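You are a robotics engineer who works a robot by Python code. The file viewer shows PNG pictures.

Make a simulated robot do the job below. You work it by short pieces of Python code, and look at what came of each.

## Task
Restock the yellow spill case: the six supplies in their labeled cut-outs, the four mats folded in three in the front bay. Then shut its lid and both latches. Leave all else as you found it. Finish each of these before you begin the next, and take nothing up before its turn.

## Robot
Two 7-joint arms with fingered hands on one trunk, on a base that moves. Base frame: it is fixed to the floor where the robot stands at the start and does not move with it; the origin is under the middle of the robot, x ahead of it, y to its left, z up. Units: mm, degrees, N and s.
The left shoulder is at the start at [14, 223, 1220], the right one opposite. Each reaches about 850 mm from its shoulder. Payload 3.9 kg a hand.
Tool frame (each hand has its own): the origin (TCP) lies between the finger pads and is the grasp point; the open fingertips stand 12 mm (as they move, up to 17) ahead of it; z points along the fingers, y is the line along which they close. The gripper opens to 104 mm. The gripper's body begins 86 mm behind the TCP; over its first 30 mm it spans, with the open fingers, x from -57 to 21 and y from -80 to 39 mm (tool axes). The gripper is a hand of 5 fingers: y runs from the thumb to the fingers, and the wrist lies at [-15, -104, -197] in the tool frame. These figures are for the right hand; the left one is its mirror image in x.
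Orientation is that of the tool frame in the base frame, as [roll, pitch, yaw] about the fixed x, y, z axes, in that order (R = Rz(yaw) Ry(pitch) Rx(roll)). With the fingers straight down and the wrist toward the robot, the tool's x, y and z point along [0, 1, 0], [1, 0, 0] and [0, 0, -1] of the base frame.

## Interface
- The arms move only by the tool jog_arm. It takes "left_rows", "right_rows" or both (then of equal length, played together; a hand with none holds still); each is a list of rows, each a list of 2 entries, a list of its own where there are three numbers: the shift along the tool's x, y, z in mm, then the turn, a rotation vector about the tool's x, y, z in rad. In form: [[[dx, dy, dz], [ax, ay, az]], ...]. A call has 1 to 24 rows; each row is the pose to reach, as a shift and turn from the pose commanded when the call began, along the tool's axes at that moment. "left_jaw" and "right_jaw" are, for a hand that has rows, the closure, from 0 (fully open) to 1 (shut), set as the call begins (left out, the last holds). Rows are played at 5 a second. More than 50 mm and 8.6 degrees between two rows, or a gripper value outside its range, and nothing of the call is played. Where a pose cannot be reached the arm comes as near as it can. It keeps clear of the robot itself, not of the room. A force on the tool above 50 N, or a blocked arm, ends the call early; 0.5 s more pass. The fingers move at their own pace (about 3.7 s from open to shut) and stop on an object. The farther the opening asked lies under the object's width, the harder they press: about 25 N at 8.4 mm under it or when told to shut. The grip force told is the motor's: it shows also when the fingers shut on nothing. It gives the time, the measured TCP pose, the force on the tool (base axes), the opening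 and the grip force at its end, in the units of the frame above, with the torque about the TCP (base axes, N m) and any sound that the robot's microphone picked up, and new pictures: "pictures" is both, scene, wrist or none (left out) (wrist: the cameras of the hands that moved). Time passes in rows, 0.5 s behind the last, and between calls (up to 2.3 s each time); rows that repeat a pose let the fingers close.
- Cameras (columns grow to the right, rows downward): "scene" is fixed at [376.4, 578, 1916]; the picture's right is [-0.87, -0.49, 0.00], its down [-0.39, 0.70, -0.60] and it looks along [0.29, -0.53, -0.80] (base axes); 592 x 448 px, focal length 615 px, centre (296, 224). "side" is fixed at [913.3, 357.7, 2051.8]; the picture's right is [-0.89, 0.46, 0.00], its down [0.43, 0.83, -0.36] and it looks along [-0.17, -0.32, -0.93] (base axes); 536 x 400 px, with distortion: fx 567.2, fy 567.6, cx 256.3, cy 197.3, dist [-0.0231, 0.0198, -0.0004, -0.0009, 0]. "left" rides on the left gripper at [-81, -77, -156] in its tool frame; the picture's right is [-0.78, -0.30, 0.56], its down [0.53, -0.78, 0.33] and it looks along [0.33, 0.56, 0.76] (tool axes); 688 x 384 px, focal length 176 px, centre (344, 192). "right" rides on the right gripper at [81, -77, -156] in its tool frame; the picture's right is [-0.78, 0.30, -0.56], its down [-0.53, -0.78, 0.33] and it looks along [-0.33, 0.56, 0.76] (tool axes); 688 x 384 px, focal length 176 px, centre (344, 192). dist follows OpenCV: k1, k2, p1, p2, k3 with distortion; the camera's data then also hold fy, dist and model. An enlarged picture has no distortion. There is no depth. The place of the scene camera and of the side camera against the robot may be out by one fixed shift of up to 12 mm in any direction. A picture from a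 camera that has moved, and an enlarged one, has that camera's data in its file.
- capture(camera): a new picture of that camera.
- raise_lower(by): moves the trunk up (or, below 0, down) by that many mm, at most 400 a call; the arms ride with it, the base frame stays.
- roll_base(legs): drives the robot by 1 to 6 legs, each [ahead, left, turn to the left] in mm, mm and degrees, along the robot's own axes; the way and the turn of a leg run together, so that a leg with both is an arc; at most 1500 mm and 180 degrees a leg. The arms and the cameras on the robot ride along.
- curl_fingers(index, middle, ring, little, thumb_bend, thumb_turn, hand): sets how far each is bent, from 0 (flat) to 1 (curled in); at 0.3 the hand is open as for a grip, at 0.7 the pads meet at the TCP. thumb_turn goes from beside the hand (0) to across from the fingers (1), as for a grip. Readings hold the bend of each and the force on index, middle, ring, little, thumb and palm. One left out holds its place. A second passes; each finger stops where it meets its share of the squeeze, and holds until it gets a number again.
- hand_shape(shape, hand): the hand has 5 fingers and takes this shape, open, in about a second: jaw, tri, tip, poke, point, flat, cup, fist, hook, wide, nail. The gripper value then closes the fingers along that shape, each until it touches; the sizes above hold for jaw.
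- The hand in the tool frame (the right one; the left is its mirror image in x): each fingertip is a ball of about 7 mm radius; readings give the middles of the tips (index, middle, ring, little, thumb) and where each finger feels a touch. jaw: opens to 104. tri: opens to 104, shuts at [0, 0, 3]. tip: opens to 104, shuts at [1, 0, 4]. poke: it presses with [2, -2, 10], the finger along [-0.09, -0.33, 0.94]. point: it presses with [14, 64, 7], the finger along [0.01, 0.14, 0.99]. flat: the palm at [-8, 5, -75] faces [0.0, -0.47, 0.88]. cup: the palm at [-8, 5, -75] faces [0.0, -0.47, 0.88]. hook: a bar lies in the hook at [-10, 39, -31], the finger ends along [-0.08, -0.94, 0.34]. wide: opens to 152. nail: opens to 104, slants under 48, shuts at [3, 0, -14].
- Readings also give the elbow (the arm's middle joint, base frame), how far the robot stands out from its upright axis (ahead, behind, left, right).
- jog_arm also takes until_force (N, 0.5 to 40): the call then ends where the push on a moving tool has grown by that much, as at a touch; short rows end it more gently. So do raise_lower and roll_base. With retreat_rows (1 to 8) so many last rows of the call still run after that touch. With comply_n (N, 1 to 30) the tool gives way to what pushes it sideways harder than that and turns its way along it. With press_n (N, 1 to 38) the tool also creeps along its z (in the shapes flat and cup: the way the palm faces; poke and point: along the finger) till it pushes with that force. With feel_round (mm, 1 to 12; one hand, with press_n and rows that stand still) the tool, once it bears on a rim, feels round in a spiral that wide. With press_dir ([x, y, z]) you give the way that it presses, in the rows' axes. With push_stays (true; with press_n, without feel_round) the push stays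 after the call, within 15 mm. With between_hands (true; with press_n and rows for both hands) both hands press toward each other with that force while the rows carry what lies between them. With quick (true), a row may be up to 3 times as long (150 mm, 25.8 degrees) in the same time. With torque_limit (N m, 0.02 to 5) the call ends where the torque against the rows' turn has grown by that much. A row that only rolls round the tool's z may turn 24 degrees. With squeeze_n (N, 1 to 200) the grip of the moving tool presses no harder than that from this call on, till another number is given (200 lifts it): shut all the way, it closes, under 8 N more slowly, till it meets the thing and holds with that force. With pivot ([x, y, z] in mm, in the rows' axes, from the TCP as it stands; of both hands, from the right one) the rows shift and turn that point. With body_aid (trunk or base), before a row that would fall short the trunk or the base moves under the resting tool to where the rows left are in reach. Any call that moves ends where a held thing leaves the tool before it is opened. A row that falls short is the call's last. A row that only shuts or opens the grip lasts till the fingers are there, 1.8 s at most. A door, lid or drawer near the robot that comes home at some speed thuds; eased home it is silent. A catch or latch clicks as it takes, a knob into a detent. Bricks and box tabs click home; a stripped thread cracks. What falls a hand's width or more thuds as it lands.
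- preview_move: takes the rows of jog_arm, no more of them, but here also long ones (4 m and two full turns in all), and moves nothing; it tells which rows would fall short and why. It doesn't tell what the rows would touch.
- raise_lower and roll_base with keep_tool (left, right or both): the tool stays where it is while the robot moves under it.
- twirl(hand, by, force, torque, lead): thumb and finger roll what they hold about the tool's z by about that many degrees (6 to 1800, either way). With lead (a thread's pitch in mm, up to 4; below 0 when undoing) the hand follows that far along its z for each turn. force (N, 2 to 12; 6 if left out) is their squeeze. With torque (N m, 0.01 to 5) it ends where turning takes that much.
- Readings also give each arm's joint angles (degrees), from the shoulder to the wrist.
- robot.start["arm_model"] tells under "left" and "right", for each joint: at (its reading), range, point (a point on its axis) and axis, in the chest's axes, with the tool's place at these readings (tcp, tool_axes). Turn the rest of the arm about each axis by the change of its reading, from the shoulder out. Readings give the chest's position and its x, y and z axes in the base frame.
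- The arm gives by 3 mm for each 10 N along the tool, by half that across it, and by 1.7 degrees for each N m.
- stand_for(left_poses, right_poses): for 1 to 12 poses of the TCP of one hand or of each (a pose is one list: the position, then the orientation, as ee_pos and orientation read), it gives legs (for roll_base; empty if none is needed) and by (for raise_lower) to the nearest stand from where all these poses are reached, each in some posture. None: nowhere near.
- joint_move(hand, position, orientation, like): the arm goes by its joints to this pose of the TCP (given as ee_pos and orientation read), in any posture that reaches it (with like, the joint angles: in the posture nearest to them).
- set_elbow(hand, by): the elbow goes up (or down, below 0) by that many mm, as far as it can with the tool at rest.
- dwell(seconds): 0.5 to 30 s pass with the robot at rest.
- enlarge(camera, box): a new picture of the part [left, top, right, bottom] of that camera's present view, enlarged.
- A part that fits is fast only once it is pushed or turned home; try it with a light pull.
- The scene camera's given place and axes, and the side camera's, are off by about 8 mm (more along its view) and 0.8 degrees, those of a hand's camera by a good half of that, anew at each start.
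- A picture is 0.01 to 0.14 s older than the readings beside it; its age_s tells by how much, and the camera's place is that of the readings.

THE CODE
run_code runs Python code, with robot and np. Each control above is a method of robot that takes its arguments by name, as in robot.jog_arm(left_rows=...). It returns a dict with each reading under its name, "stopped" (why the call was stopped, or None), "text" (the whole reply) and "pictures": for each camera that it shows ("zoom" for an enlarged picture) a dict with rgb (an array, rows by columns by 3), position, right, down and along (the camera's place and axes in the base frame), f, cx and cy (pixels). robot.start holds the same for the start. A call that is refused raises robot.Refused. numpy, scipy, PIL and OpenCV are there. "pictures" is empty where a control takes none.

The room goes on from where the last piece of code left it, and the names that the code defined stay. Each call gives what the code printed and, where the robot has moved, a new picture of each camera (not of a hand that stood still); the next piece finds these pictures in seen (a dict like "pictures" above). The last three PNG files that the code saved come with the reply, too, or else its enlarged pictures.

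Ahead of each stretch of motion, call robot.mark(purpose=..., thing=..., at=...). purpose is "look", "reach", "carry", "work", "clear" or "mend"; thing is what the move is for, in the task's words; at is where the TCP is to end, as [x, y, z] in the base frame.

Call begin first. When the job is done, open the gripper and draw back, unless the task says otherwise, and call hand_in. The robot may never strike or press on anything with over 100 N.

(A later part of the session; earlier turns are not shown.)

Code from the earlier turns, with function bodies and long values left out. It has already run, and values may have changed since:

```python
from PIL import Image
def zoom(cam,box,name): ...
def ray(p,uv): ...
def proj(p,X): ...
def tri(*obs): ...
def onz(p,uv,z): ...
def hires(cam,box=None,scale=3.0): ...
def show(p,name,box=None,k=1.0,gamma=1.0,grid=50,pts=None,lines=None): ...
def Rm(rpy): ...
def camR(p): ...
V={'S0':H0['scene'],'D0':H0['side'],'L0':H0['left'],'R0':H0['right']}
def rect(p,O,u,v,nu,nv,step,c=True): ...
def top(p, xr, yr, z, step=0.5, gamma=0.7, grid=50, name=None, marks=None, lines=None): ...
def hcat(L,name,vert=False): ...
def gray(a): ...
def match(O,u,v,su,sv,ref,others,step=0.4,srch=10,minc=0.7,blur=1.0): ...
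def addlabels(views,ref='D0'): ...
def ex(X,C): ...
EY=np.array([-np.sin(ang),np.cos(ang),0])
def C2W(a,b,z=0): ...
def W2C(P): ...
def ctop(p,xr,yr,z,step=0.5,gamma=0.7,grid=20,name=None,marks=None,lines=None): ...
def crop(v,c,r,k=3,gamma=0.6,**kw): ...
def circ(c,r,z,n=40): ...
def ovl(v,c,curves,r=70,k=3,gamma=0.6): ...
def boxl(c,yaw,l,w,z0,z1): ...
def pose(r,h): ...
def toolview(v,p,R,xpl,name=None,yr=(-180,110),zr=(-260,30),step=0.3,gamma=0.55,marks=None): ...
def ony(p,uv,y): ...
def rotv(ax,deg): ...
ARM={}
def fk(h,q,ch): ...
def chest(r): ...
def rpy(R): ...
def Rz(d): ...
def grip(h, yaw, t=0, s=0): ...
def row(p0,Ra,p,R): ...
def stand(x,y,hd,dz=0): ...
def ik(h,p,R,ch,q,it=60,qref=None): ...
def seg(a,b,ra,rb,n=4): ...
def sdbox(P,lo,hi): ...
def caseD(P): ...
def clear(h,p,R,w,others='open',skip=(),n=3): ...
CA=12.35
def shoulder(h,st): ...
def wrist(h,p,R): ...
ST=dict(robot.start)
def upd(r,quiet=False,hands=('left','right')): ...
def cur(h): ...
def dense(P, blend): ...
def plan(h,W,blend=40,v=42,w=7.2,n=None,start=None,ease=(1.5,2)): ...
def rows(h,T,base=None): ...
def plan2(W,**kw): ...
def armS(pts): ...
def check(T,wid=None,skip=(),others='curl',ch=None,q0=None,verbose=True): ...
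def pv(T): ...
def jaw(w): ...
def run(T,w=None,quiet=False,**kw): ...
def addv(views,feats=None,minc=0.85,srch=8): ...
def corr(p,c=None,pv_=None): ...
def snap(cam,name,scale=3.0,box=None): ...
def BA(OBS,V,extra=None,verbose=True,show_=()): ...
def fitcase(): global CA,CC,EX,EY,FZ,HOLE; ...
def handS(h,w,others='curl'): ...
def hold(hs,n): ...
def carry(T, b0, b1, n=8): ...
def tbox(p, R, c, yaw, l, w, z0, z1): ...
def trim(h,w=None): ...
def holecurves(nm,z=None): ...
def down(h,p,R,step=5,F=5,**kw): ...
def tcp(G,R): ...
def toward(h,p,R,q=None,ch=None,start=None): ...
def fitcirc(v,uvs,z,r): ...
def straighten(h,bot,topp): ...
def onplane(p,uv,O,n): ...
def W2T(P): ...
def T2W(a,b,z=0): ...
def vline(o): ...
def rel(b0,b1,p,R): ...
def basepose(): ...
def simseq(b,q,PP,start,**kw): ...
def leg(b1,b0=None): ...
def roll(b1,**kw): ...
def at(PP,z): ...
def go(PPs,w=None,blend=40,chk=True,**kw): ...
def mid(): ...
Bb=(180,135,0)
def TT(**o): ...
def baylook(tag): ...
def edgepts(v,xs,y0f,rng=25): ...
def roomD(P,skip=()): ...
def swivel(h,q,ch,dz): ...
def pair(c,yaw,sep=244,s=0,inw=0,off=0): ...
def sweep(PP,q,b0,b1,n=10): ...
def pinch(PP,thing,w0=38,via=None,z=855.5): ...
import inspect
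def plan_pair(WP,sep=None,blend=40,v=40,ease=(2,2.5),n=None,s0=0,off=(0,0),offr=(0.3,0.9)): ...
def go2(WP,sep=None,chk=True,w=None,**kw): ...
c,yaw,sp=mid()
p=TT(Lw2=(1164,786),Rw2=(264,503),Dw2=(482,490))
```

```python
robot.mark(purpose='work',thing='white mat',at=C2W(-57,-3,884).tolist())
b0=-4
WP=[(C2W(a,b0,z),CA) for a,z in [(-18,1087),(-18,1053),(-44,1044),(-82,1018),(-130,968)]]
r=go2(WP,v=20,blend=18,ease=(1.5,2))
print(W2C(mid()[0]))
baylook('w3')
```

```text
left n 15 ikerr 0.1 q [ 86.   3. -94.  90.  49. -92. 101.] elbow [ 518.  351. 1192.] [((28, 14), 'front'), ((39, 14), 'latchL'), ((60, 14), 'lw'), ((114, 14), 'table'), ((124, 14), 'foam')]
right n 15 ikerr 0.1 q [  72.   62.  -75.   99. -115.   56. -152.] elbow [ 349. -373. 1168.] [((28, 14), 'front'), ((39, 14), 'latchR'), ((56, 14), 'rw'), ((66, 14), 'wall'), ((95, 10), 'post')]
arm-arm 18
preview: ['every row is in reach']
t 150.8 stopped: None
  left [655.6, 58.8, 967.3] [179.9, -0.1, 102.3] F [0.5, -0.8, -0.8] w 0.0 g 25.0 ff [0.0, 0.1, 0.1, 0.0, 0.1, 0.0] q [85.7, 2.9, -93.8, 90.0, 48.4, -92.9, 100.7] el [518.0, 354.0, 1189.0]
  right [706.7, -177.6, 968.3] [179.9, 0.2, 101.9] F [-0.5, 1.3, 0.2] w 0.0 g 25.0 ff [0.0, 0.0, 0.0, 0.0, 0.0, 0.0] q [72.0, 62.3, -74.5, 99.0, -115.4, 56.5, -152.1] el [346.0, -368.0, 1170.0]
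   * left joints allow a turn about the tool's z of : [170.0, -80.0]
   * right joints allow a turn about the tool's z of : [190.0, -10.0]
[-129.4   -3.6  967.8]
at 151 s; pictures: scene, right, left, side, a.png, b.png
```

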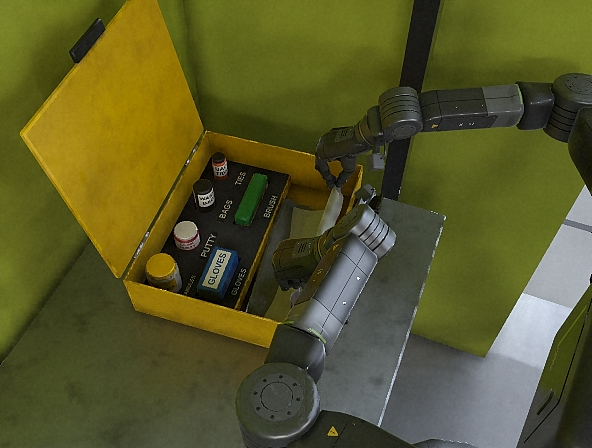

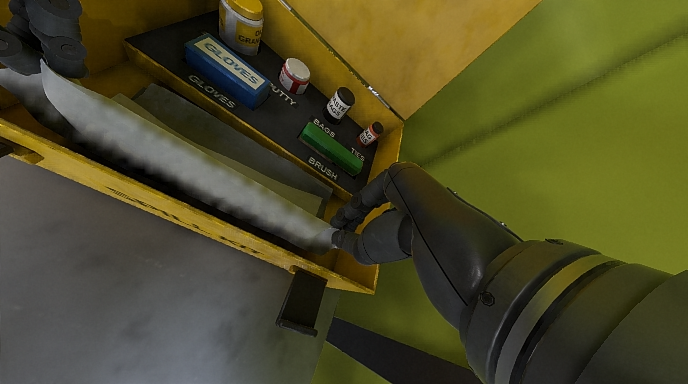

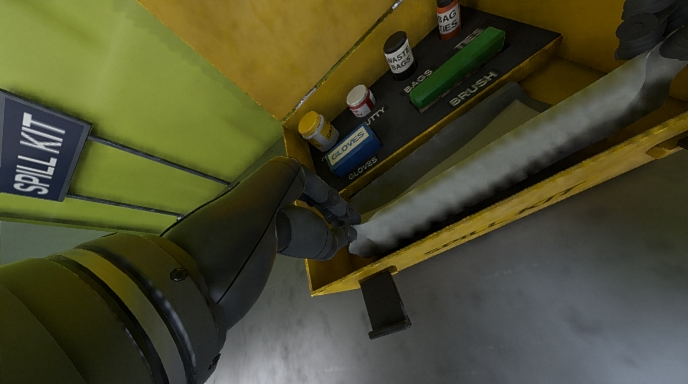

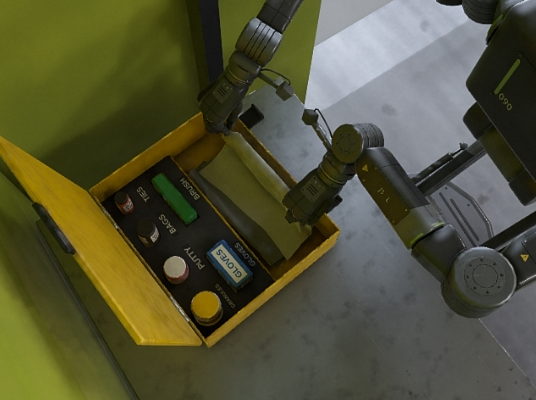

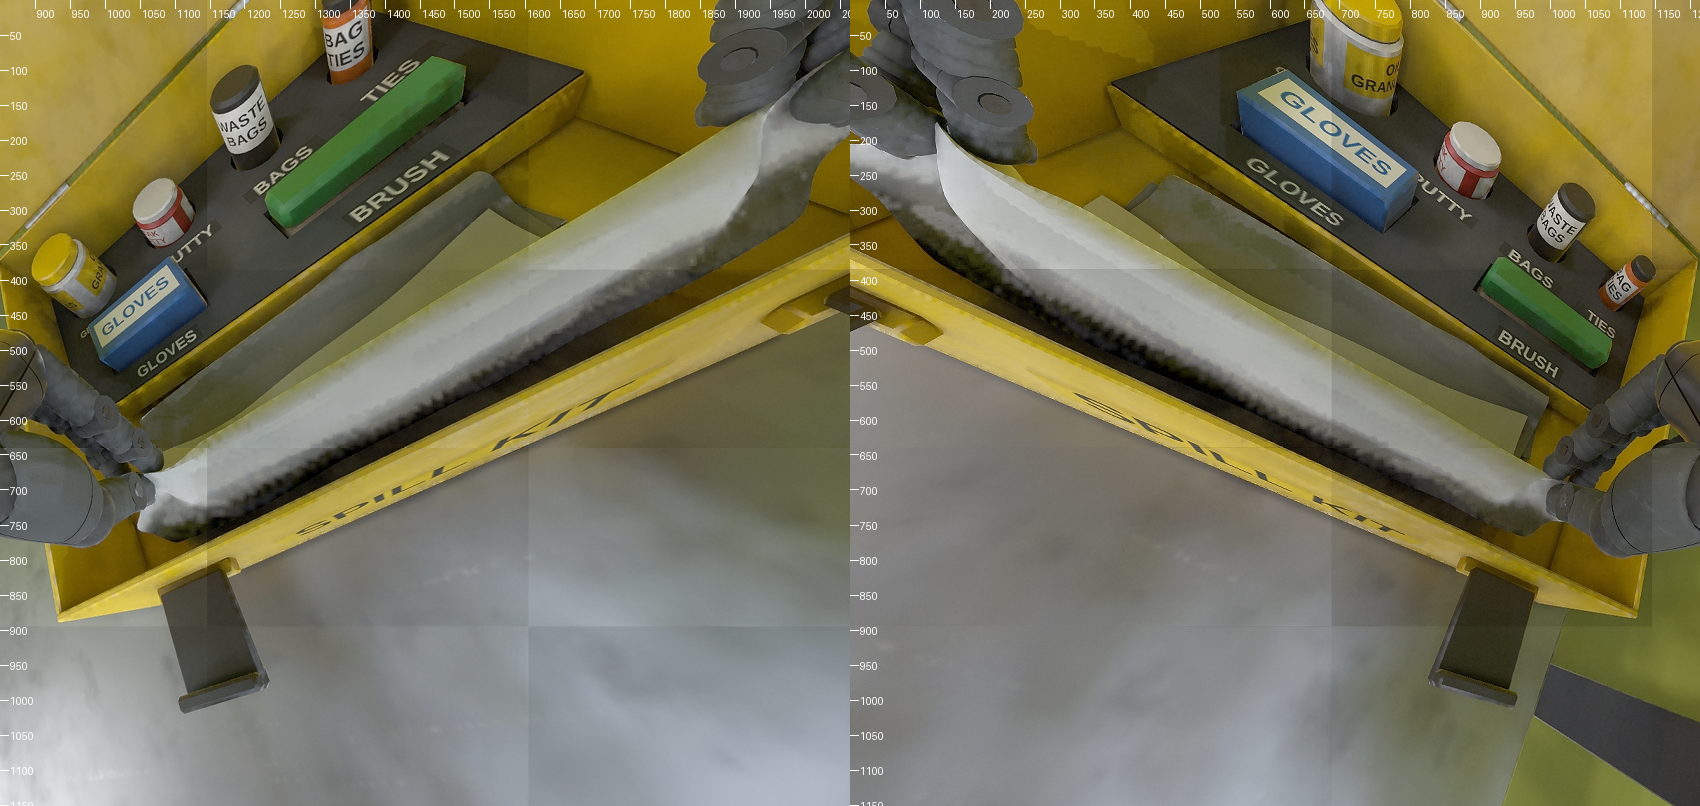

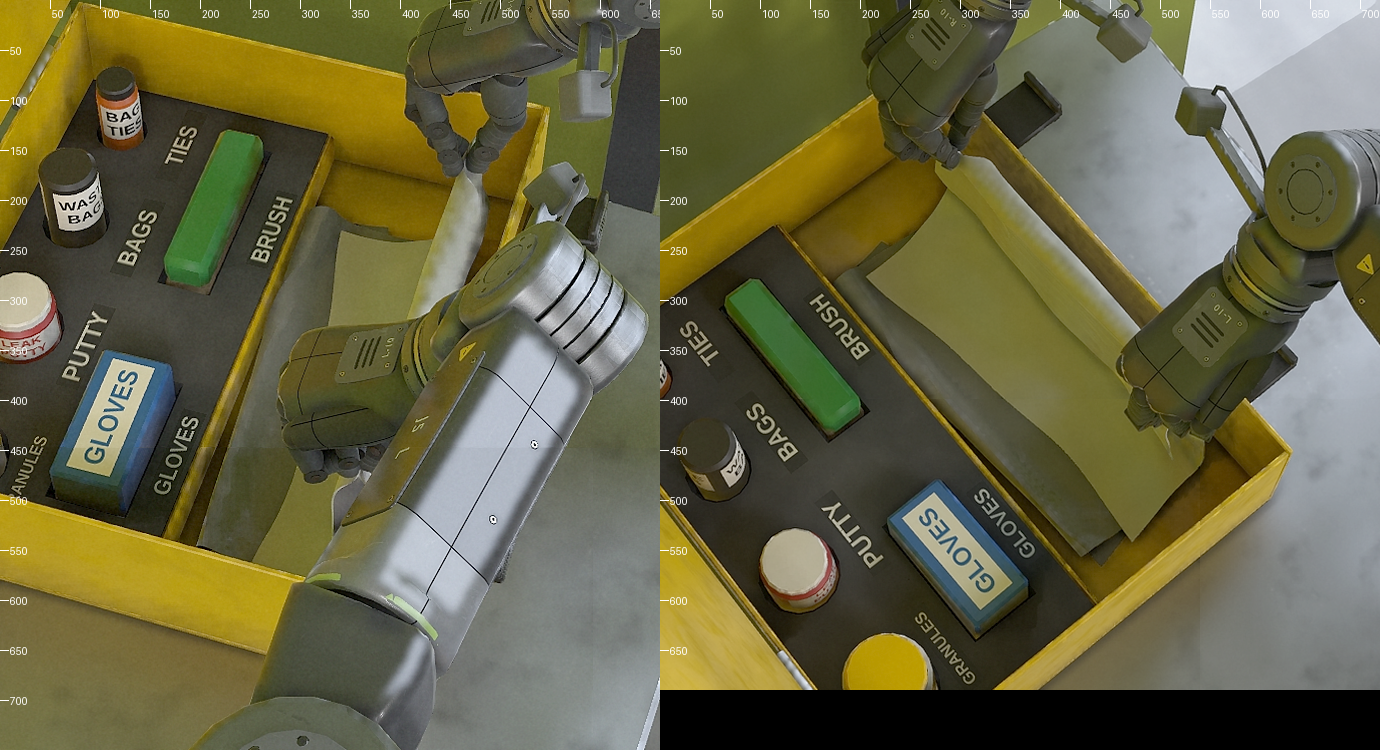

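```python
print(TT(Dw3=(208,277),Lw3=(850+490/0.7,209/0.7),Rw3=((1527-850)/0.7,417/0.7)))
print(TT(Dw3=(471,541),Rw3=((1103-850)/0.7,197/0.7)))
hcat([ctop(V['Dw3'],(-190,10),(-200,200),862,0.45),ctop(V['Sw3'],(-190,10),(-200,200),862,0.45)],'a')
```

```text
([785.6, -160.2, 856.6], [-48.5, -124.1, 856.6], [0.5, 0.3, 0.3])
([703.7, 114.1, 851.7], [-70.8, 161.3, 851.7], [0.4, 0.4])
at 151 s; pictures: a.png
```

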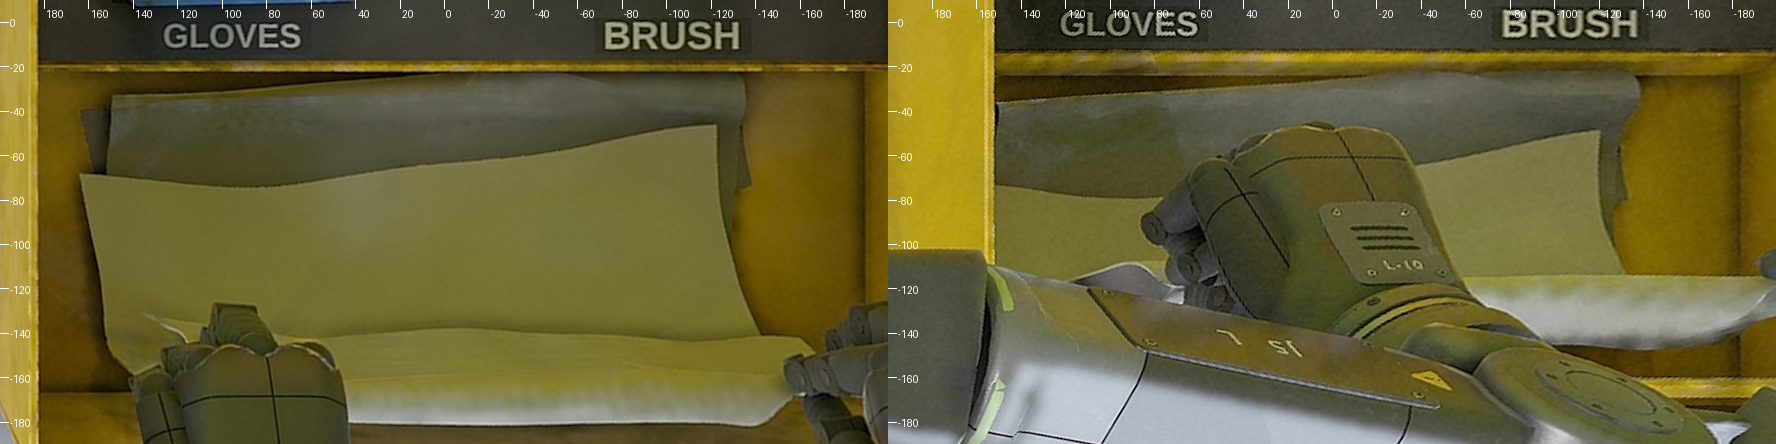

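```python
WP=[(C2W(a,b,z),CA) for a,b,z in [(-140,-1,951),(-114,2,937),(-86,4,916),(-66,5,893),(-60,5,878)]]
r=go2(WP,v=15,blend=12,ease=(1.5,2))
print(W2C(mid()[0]))
baylook('w4')
hcat([ctop(V['Dw4'],(-190,10),(-200,200),865,0.45),ctop(V['Sw4'],(-190,10),(-200,200),865,0.45)],'c')
```

```text
left n 10 ikerr 0.1 q [ 78.   3. -99.  73.  43. -77.  94.] elbow [ 511.  350. 1145.] [((10, 9), 'foam'), ((14, 1), 'front'), ((17, 9), 'lw'), ((24, 9), 'table'), ((25, 1), 'latchL')]
right n 10 ikerr 0.1 q [  67.   47.  -78.   77. -118.   46. -157.] elbow [ 403. -317. 1126.] [((10, 9), 'foam'), ((14, 1), 'front'), ((24, 9), 'table'), ((25, 1), 'latchR'), ((26, 9), 'rw')]
arm-arm 18
preview: ['every row is in reach']
t 153.9 stopped: None
  left [721.7, 81.1, 878.1] [-180.0, 0.2, 101.9] F [-0.1, -0.7, -0.8] w 0.0 g 25.2 ff [0.0, 0.0, 0.0, 0.1, 0.0, 0.0] q [77.9, 2.8, -98.5, 73.5, 42.0, -77.2, 93.8] el [510.0, 354.0, 1144.0]
  right [772.1, -154.2, 877.6] [-179.9, -0.1, 102.5] F [-0.7, 1.4, -0.1] w 0.0 g 24.4 ff [0.1, 0.0, 0.0, 0.0, 0.1, 0.0] q [66.6, 47.6, -77.2, 77.6, -118.1, 46.3, -157.6] el [401.0, -316.0, 1127.0]
   * left joints allow a turn about the tool's z of : [120.0, -50.0]
   * right joints allow a turn about the tool's z of : [120.0, 0.0]
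[-60.3   4.9 877.9]
at 154 s; pictures: scene, right, left, side, a.png, b.png, c.png
```

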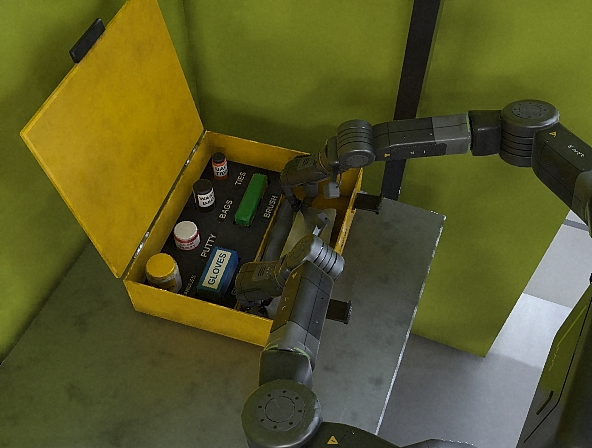

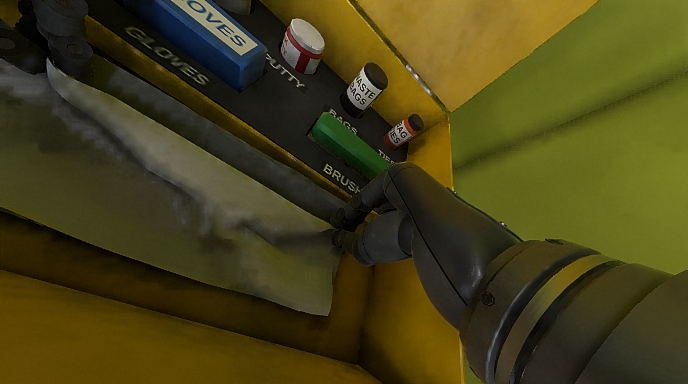

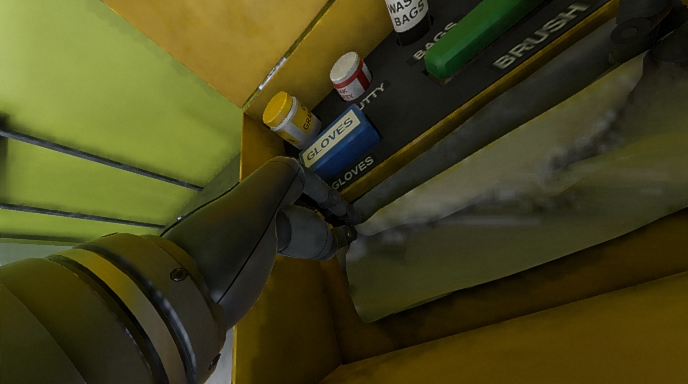

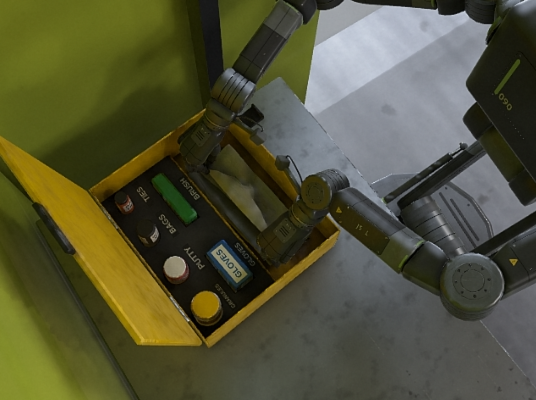

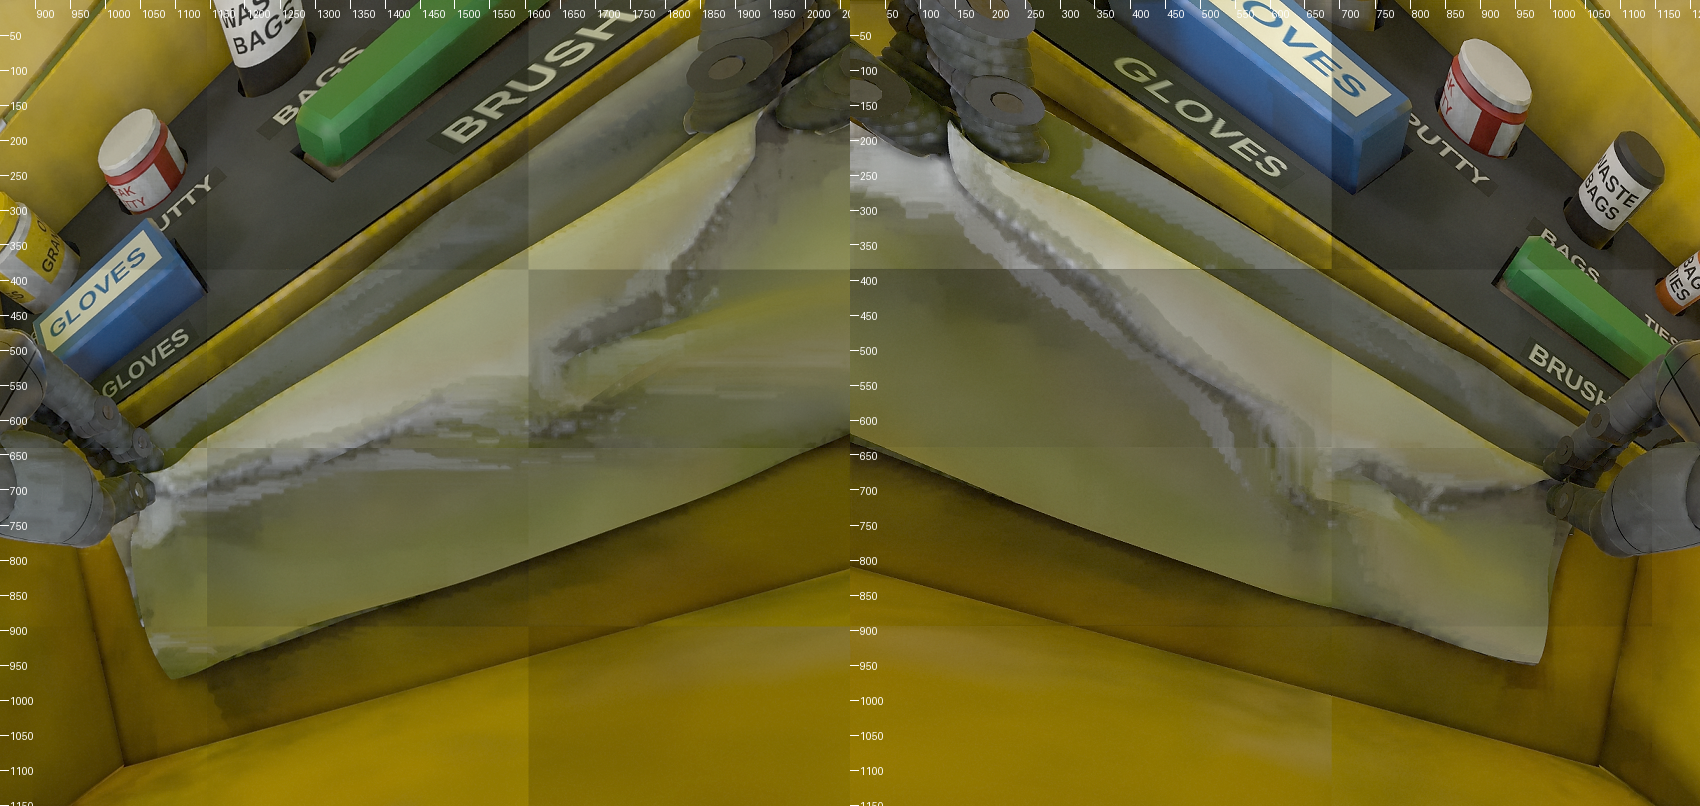

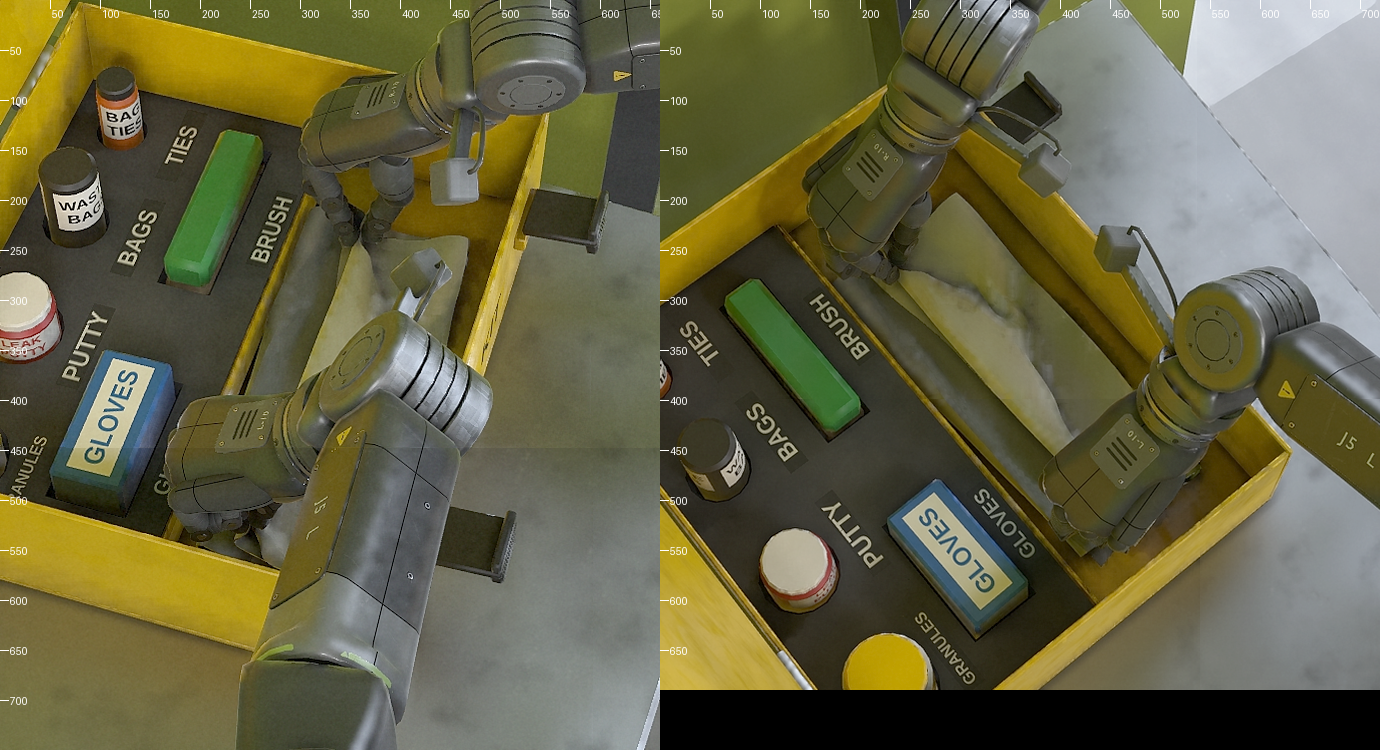

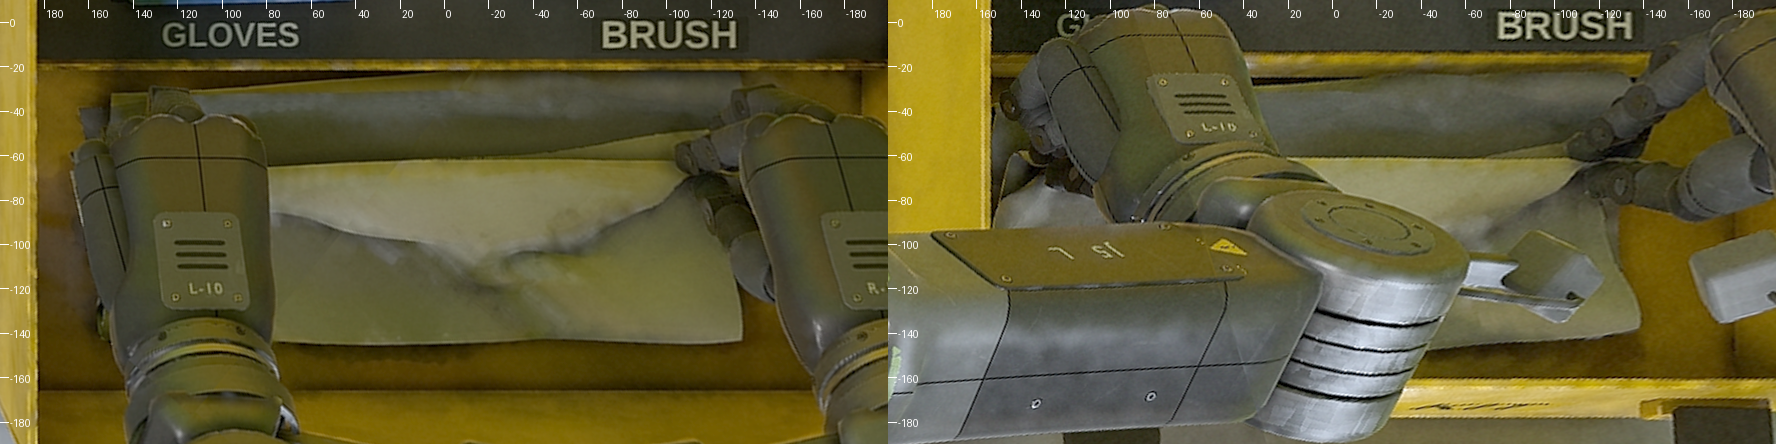

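```python
r=go2([(C2W(-50,6,881),CA)],v=6,ease=(1,1),chk=False)
robot.mark(purpose='clear',thing='white mat',at=C2W(-75,0,1015).tolist())
r=run(hold(('left','right'),3),{'left':22,'right':22})
r=go2([(C2W(-54,6,905),CA),(C2W(-75,3,1020),CA)],w={'left':30,'right':30},v=30,chk=False,ease=(2.5,2))
baylook('w5')
hcat([ctop(V['Dw5'],(-190,10),(-200,200),865,0.45),ctop(V['Sw5'],(-190,10),(-200,200),865,0.45)],'c')
```

```text
t 154.8 stopped: None
  left [731.5, 83.6, 880.8] [-180.0, 0.1, 102.4] F [-0.1, -0.6, -0.8] w 0.0 g 25.4 ff [0.0, 0.1, 0.1, 0.1, 0.0, 0.0] q [78.8, 2.2, -99.0, 71.2, 43.4, -76.1, 93.0] el [511.0, 351.0, 1149.0]
  right [782.0, -151.3, 880.8] [-179.8, -0.2, 102.0] F [-0.1, 0.8, -0.1] w 0.0 g 25.1 ff [0.1, 0.0, 0.0, 0.1, 0.1, 0.0] q [67.4, 45.9, -77.1, 75.2, -117.5, 46.8, -158.2] el [408.0, -309.0, 1128.0]
   * left joints allow a turn about the tool's z of : [120.0, -50.0]
   * right joints allow a turn about the tool's z of : [120.0, 0.0]
t 156.3 stopped: None
  left [731.6, 83.7, 881.1] [-180.0, 0.1, 102.4] F [-0.3, 0.4, -0.8] w 22.7 g 0.0 ff [0.0, 0.1, 0.0, 0.1, 0.1, 0.0] q [78.9, 2.3, -99.0, 71.3, 43.4, -76.0, 93.0] el [511.0, 351.0, 1149.0]
  right [781.8, -151.9, 881.0] [-179.8, -0.2, 102.0] F [0.0, 0.1, 0.0] w 25.6 g 0.0 ff [0.0, 0.1, 0.0, 0.0, 0.0, 0.1] q [67.4, 46.0, -77.1, 75.2, -117.5, 46.8, -158.2] el [408.0, -310.0, 1128.0]
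   * left joints allow a turn about the tool's z of : [120.0, -50.0]
   * right joints allow a turn about the tool's z of : [120.0, 0.0]
t 158.1 stopped: None
  left [707.3, 76.4, 1020.6] [-180.0, 0.1, 101.9] F [0.0, 0.6, -1.0] w 29.5 g 0.1 ff [0.0, 0.1, 0.0, 0.0, 0.0, 0.1] q [90.7, 4.7, -90.0, 82.5, 52.9, -90.0, 90.3] el [519.0, 364.0, 1220.0]
  right [757.8, -159.2, 1019.9] [-180.0, 0.3, 102.0] F [-0.3, 0.1, -0.3] w 32.0 g 0.1 ff [0.0, 0.0, 0.1, 0.1, 0.0, 0.0] q [79.0, 53.1, -72.8, 87.9, -111.5, 63.0, -157.0] el [393.0, -338.0, 1183.0]
   * left joints allow a turn about the tool's z of : [140.0, -70.0]
   * right joints allow a turn about the tool's z of : [140.0, -10.0]
at 158 s; pictures: scene, right, left, side, a.png, b.png, c.png
```

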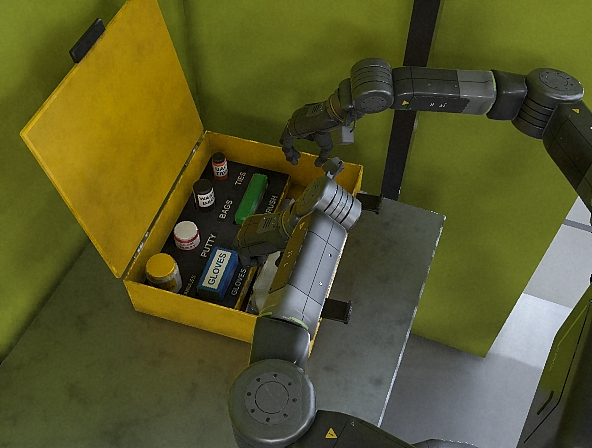

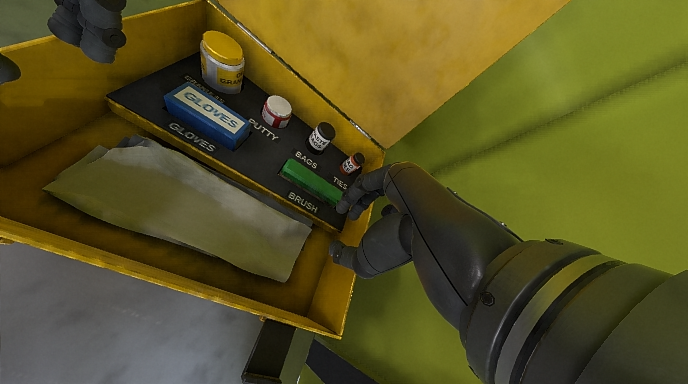

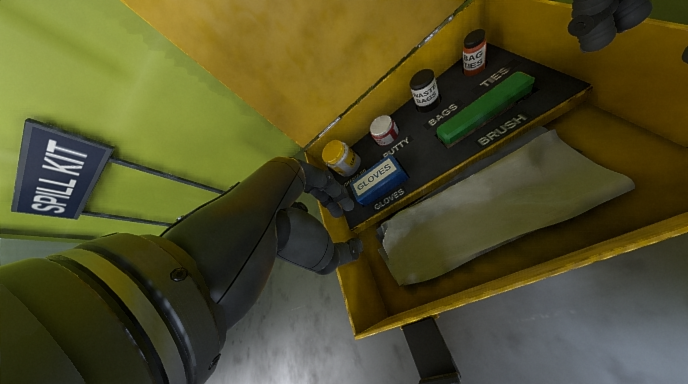

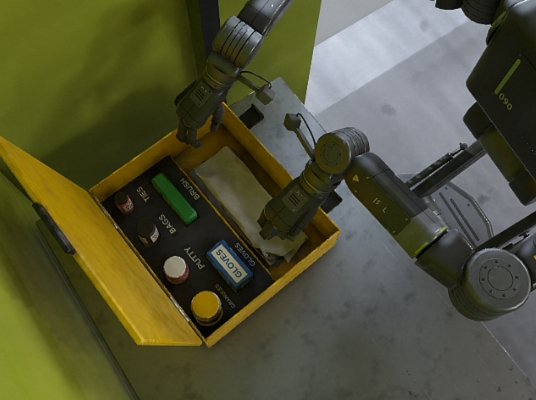

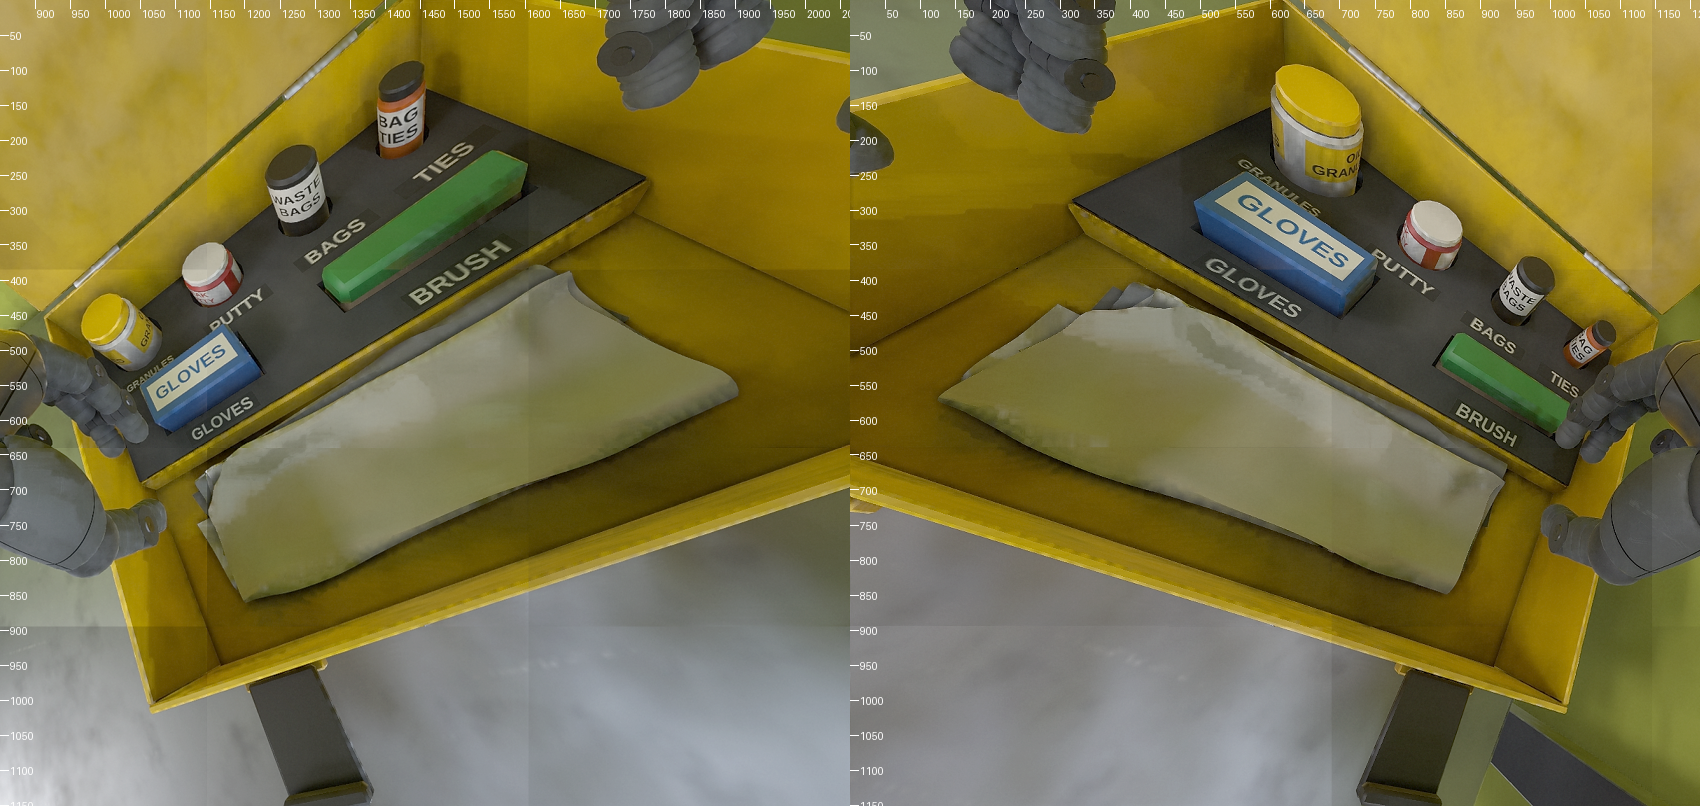

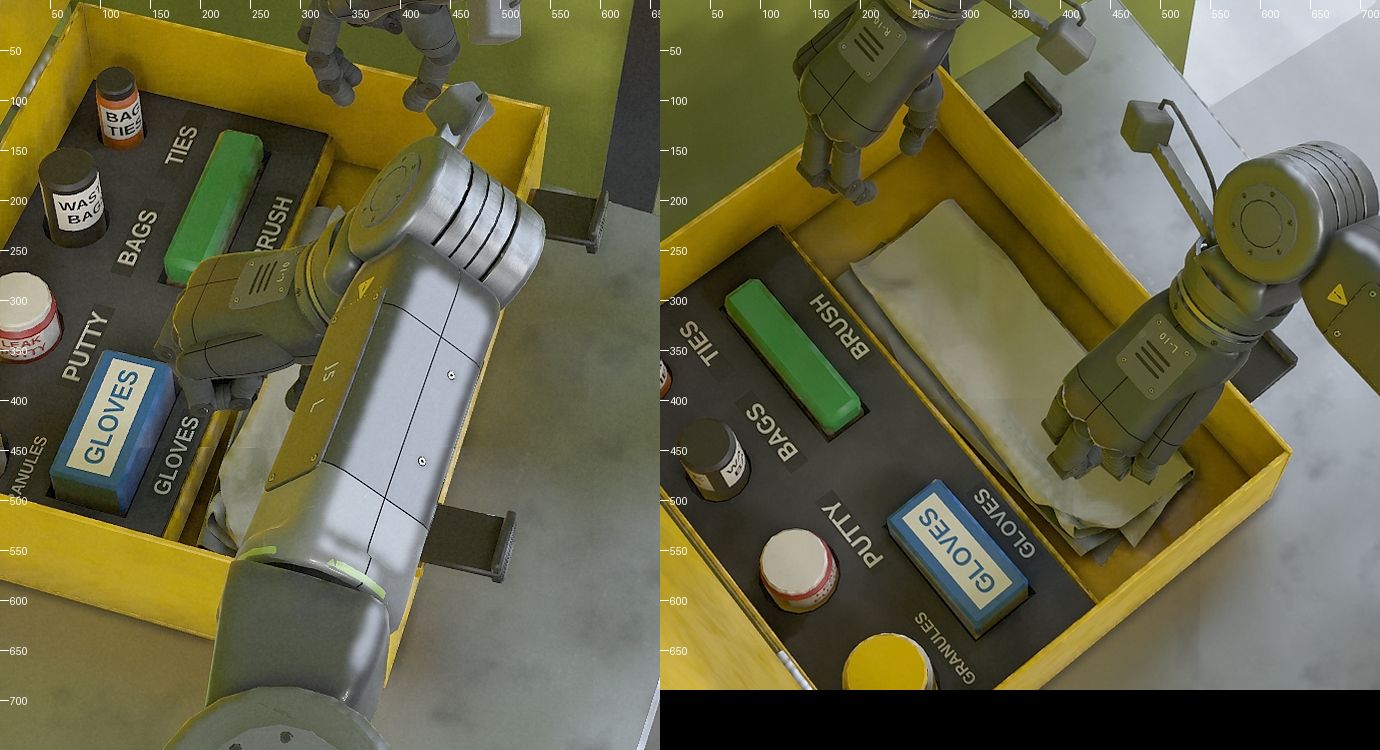

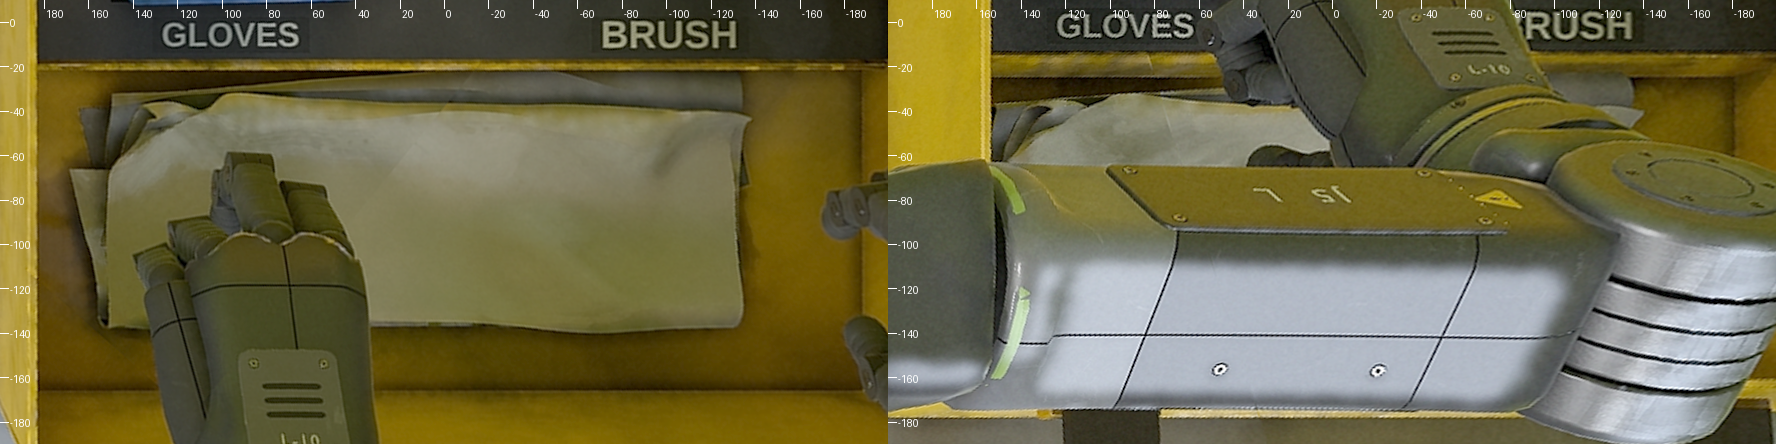

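```python
BC=np.array([[679,834],[971,859],[940,1148],[648,1123]],float)
def third(C,d=96):
    nr,fr,fl,nl=C;e=((fr-nr)/np.linalg.norm(fr-nr)+(fl-nl)/np.linalg.norm(fl-nl))/2;e/=np.linalg.norm(e)
    a=nr+e*d;b=nl+e*d;v=b-a
    return np.r_[(a+b)/2,0],np.degrees(np.arctan2(-v[0],v[1])),np.linalg.norm(v)
bc,byaw,bw=third(BC);print(bc,byaw,bw)
def evalstand(b,PPs,B0=None,q0=None,P0=None,wid=38):
    B0=basepose() if B0 is None else B0;ch=stand(*b);out={};SS={}
    for h in('left','right'):
        q=np.array((q0 or {}).get(h,ST[h+'_joint angles']),float);st=rel(B0,b,*(P0[h] if P0 else cur(h)));em=0;worst={}
        for p,R in plan(h,[pp[h] for pp in PPs],start=st,n=8,blend=20):
            q,e,pts=ik(h,p,R,ch,q,it=25);em=max(em,e)
        S=handS(h,wid);S[:,:3]=S[:,:3]@R.T+p;S=np.vstack([S,armS(pts)]);SS[h]=S
        D=roomD(S[:,:3]);cl=min((D[k]-S[:,3]).min() for k in D if k!='table')
        rng=ARM[h]['rng'];mg=np.minimum(q-rng[:,0],rng[:,1]-q).min()
        out[h]=(round(em,1),round(cl),round(mg),round(q[3]),q)
    A,Bq=SS['left'],SS['right'];out['aa']=round((np.linalg.norm(A[:,None,:3]-Bq[None,:,:3],axis=2)-A[:,None,3]-Bq[None,:,3]).min())
    return out
import time;t0=time.time();res=[]
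for x in(190,230,265):
  for y in(560,640,720,800):
    for hd in(10,20,30):
      for off in(0,12):
        PP=pair(bc,byaw,242,off=off);o=evalstand((x,y,hd),[at(PP,960),at(PP,853)])
        if o['left'][0]<2 and o['right'][0]<2: res.append((x,y,hd,off,o['left'][:4],o['right'][:4],o['aa'],round(W2T(np.array([x,y,0]))[0])))
print(time.time()-t0)
for r_ in res: print(r_)
```

```text
[759.2 986.7   0. ] 6.12250366148736 290.6578744847627
2.1565539836883545
(190, 640, 10, 0, (np.float64(0.1), -35, 55, 61), (np.float64(0.1), 176, 3, 28), 18, -180)
(190, 640, 10, 12, (np.float64(0.2), -33, 54, 64), (np.float64(0.1), 175, 9, 35), 30, -180)
(190, 640, 20, 0, (np.float64(0.1), 7, 42, 44), (np.float64(0.2), 176, 19, 50), 18, -180)
(190, 640, 20, 12, (np.float64(0.2), 7, 46, 48), (np.float64(0.1), 175, 21, 54), 30, -180)
(190, 640, 30, 12, (np.float64(0.2), 26, 16, 18), (np.float64(0.1), 175, 19, 69), 30, -180)
(190, 720, 10, 0, (np.float64(0.1), -54, 53, 72), (np.float64(0.1), 176, 19, 58), 18, -169)
(190, 720, 10, 12, (np.float64(0.1), -56, 52, 74), (np.float64(0.1), 175, 22, 60), 30, -169)
(190, 720, 20, 0, (np.float64(0.1), -60, 50, 58), (np.float64(0.1), 176, 17, 71), 18, -169)
(190, 720, 20, 12, (np.float64(0.1), -65, 49, 61), (np.float64(0.1), 175, 20, 73), 30, -169)
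(190, 720, 30, 0, (np.float64(0.1), -17, 31, 39), (np.float64(0.1), 176, 16, 83), 18, -169)
(190, 720, 30, 12, (np.float64(0.1), -15, 31, 43), (np.float64(0.1), 175, 18, 85), 30, -169)
(190, 800, 10, 0, (np.float64(0.1), -65, 52, 79), (np.float64(0.1), 176, 18, 74), 18, -159)
(190, 800, 10, 12, (np.float64(0.1), -66, 51, 79), (np.float64(0.0), 175, 22, 75), 30, -159)
(190, 800, 20, 0, (np.float64(0.1), -52, 46, 66), (np.float64(0.2), 176, 17, 85), 18, -159)
(190, 800, 20, 12, (np.float64(0.0), -54, 44, 67), (np.float64(0.0), 175, 19, 86), 30, -159)
(190, 800, 30, 0, (np.float64(0.1), -66, 29, 51), (np.float64(0.1), 176, 16, 95), 18, -159)
(190, 800, 30, 12, (np.float64(0.1), -62, 28, 52), (np.float64(0.1), 175, 18, 96), 30, -159)
(230, 560, 20, 0, (np.float64(0.1), 23, 38, 40), (np.float64(0.1), 176, 3, 27), 18, -150)
(230, 560, 20, 12, (np.float64(0.1), 26, 44, 46), (np.float64(0.2), 175, 10, 37), 30, -150)
(230, 560, 30, 12, (np.float64(0.4), 26, 5, 7), (np.float64(0.1), 175, 19, 55), 30, -150)
(230, 640, 10, 0, (np.float64(0.1), -59, 52, 73), (np.float64(0.1), 176, 10, 47), 18, -140)
(230, 640, 10, 12, (np.float64(0.2), -56, 52, 76), (np.float64(0.1), 175, 14, 51), 30, -140)
(230, 640, 20, 0, (np.float64(0.1), -29, 56, 60), (np.float64(0.1), 176, 17, 61), 18, -140)
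(230, 640, 20, 12, (np.float64(0.1), -27, 54, 64), (np.float64(0.2), 175, 18, 65), 30, -140)
(230, 640, 30, 0, (np.float64(0.1), 19, 40, 42), (np.float64(0.1), 176, 16, 74), 18, -140)
(230, 640, 30, 12, (np.float64(0.1), 17, 42, 47), (np.float64(0.1), 175, 17, 77), 30, -140)
(230, 720, 10, 0, (np.float64(0.1), -66, 51, 83), (np.float64(0.1), 176, 16, 69), 18, -130)
(230, 720, 10, 12, (np.float64(0.1), -61, 51, 85), (np.float64(0.1), 175, 19, 72), 30, -130)
(230, 720, 20, 0, (np.float64(0.1), -53, 53, 72), (np.float64(0.1), 176, 15, 80), 18, -130)
(230, 720, 20, 12, (np.float64(0.1), -60, 52, 74), (np.float64(0.1), 175, 17, 83), 30, -130)
(230, 720, 30, 0, (np.float64(0.1), -61, 42, 58), (np.float64(0.1), 176, 15, 91), 18, -130)
(230, 720, 30, 12, (np.float64(0.1), -57, 41, 60), (np.float64(0.1), 175, 15, 93), 30, -130)
(230, 800, 10, 0, (np.float64(0.1), -68, 50, 89), (np.float64(0.1), 176, 15, 84), 18, -120)
(230, 800, 10, 12, (np.float64(0.1), -65, 50, 90), (np.float64(0.1), 175, 18, 85), 30, -120)
(230, 800, 20, 0, (np.float64(0.1), -61, 51, 79), (np.float64(0.1), 176, 14, 94), 18, -120)
(230, 800, 20, 12, (np.float64(0.0), -61, 50, 79), (np.float64(0.1), 175, 16, 95), 30, -120)
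(230, 800, 30, 0, (np.float64(0.1), -58, 38, 66), (np.float64(0.1), 176, 14, 103), 18, -120)
(230, 800, 30, 12, (np.float64(0.1), -61, 36, 67), (np.float64(0.1), 175, 14, 104), 30, -120)
(265, 560, 20, 0, (np.float64(0.1), 23, 52, 54), (np.float64(0.1), 176, 8, 42), 18, -115)
(265, 560, 20, 12, (np.float64(0.1), 26, 55, 59), (np.float64(0.1), 175, 13, 49), 30, -115)
(265, 560, 30, 0, (np.float64(0.1), 23, 32, 34), (np.float64(0.2), 176, 17, 58), 18, -115)
(265, 560, 30, 12, (np.float64(0.2), 26, 39, 41), (np.float64(0.2), 175, 17, 63), 30, -115)
(265, 640, 10, 0, (np.float64(0.1), -57, 50, 82), (np.float64(0.1), 176, 13, 57), 18, -105)
(265, 640, 10, 12, (np.float64(0.1), -60, 50, 85), (np.float64(0.2), 175, 17, 61), 30, -105)
(265, 640, 20, 0, (np.float64(0.1), -50, 53, 71), (np.float64(0.1), 176, 15, 69), 18, -105)
(265, 640, 20, 12, (np.float64(0.1), -48, 52, 74), (np.float64(0.1), 175, 16, 73), 30, -105)
(265, 640, 30, 0, (np.float64(0.1), -13, 50, 57), (np.float64(0.1), 176, 15, 80), 18, -105)
(265, 640, 30, 12, (np.float64(0.2), -12, 50, 61), (np.float64(0.1), 175, 15, 84), 30, -105)
(265, 720, 10, 0, (np.float64(0.1), -59, 50, 92), (np.float64(0.1), 176, 15, 77), 18, -95)
(265, 720, 10, 12, (np.float64(0.1), -64, 50, 94), (np.float64(0.1), 175, 16, 80), 30, -95)
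(265, 720, 20, 0, (np.float64(0.1), -59, 51, 82), (np.float64(0.1), 176, 14, 87), 18, -95)
(265, 720, 20, 12, (np.float64(0.1), -54, 51, 84), (np.float64(0.1), 175, 15, 90), 30, -95)
(265, 720, 30, 0, (np.float64(0.1), -61, 49, 70), (np.float64(0.1), 176, 13, 97), 18, -95)
(265, 720, 30, 12, (np.float64(0.1), -56, 47, 72), (np.float64(0.1), 175, 13, 99), 30, -95)
(265, 800, 10, 0, (np.float64(0.1), -61, 46, 98), (np.float64(0.2), 176, 13, 92), 18, -85)
(265, 800, 10, 12, (np.float64(0.1), -66, 45, 99), (np.float64(0.1), 175, 15, 93), 30, -85)
(265, 800, 20, 0, (np.float64(0.1), -75, 50, 88), (np.float64(0.2), 176, 12, 100), 18, -85)
(265, 800, 20, 12, (np.float64(0.0), -69, 49, 89), (np.float64(0.2), 175, 13, 102), 30, -85)
(265, 800, 30, 0, (np.float64(0.1), -49, 44, 77), (np.float64(0.0), 176, 12, 109), 18, -85)
(265, 800, 30, 12, (np.float64(0.0), -56, 42, 78), (np.float64(0.2), 175, 12, 110), 30, -85)
at 158 s; pictures: none, as the robot has not moved
```

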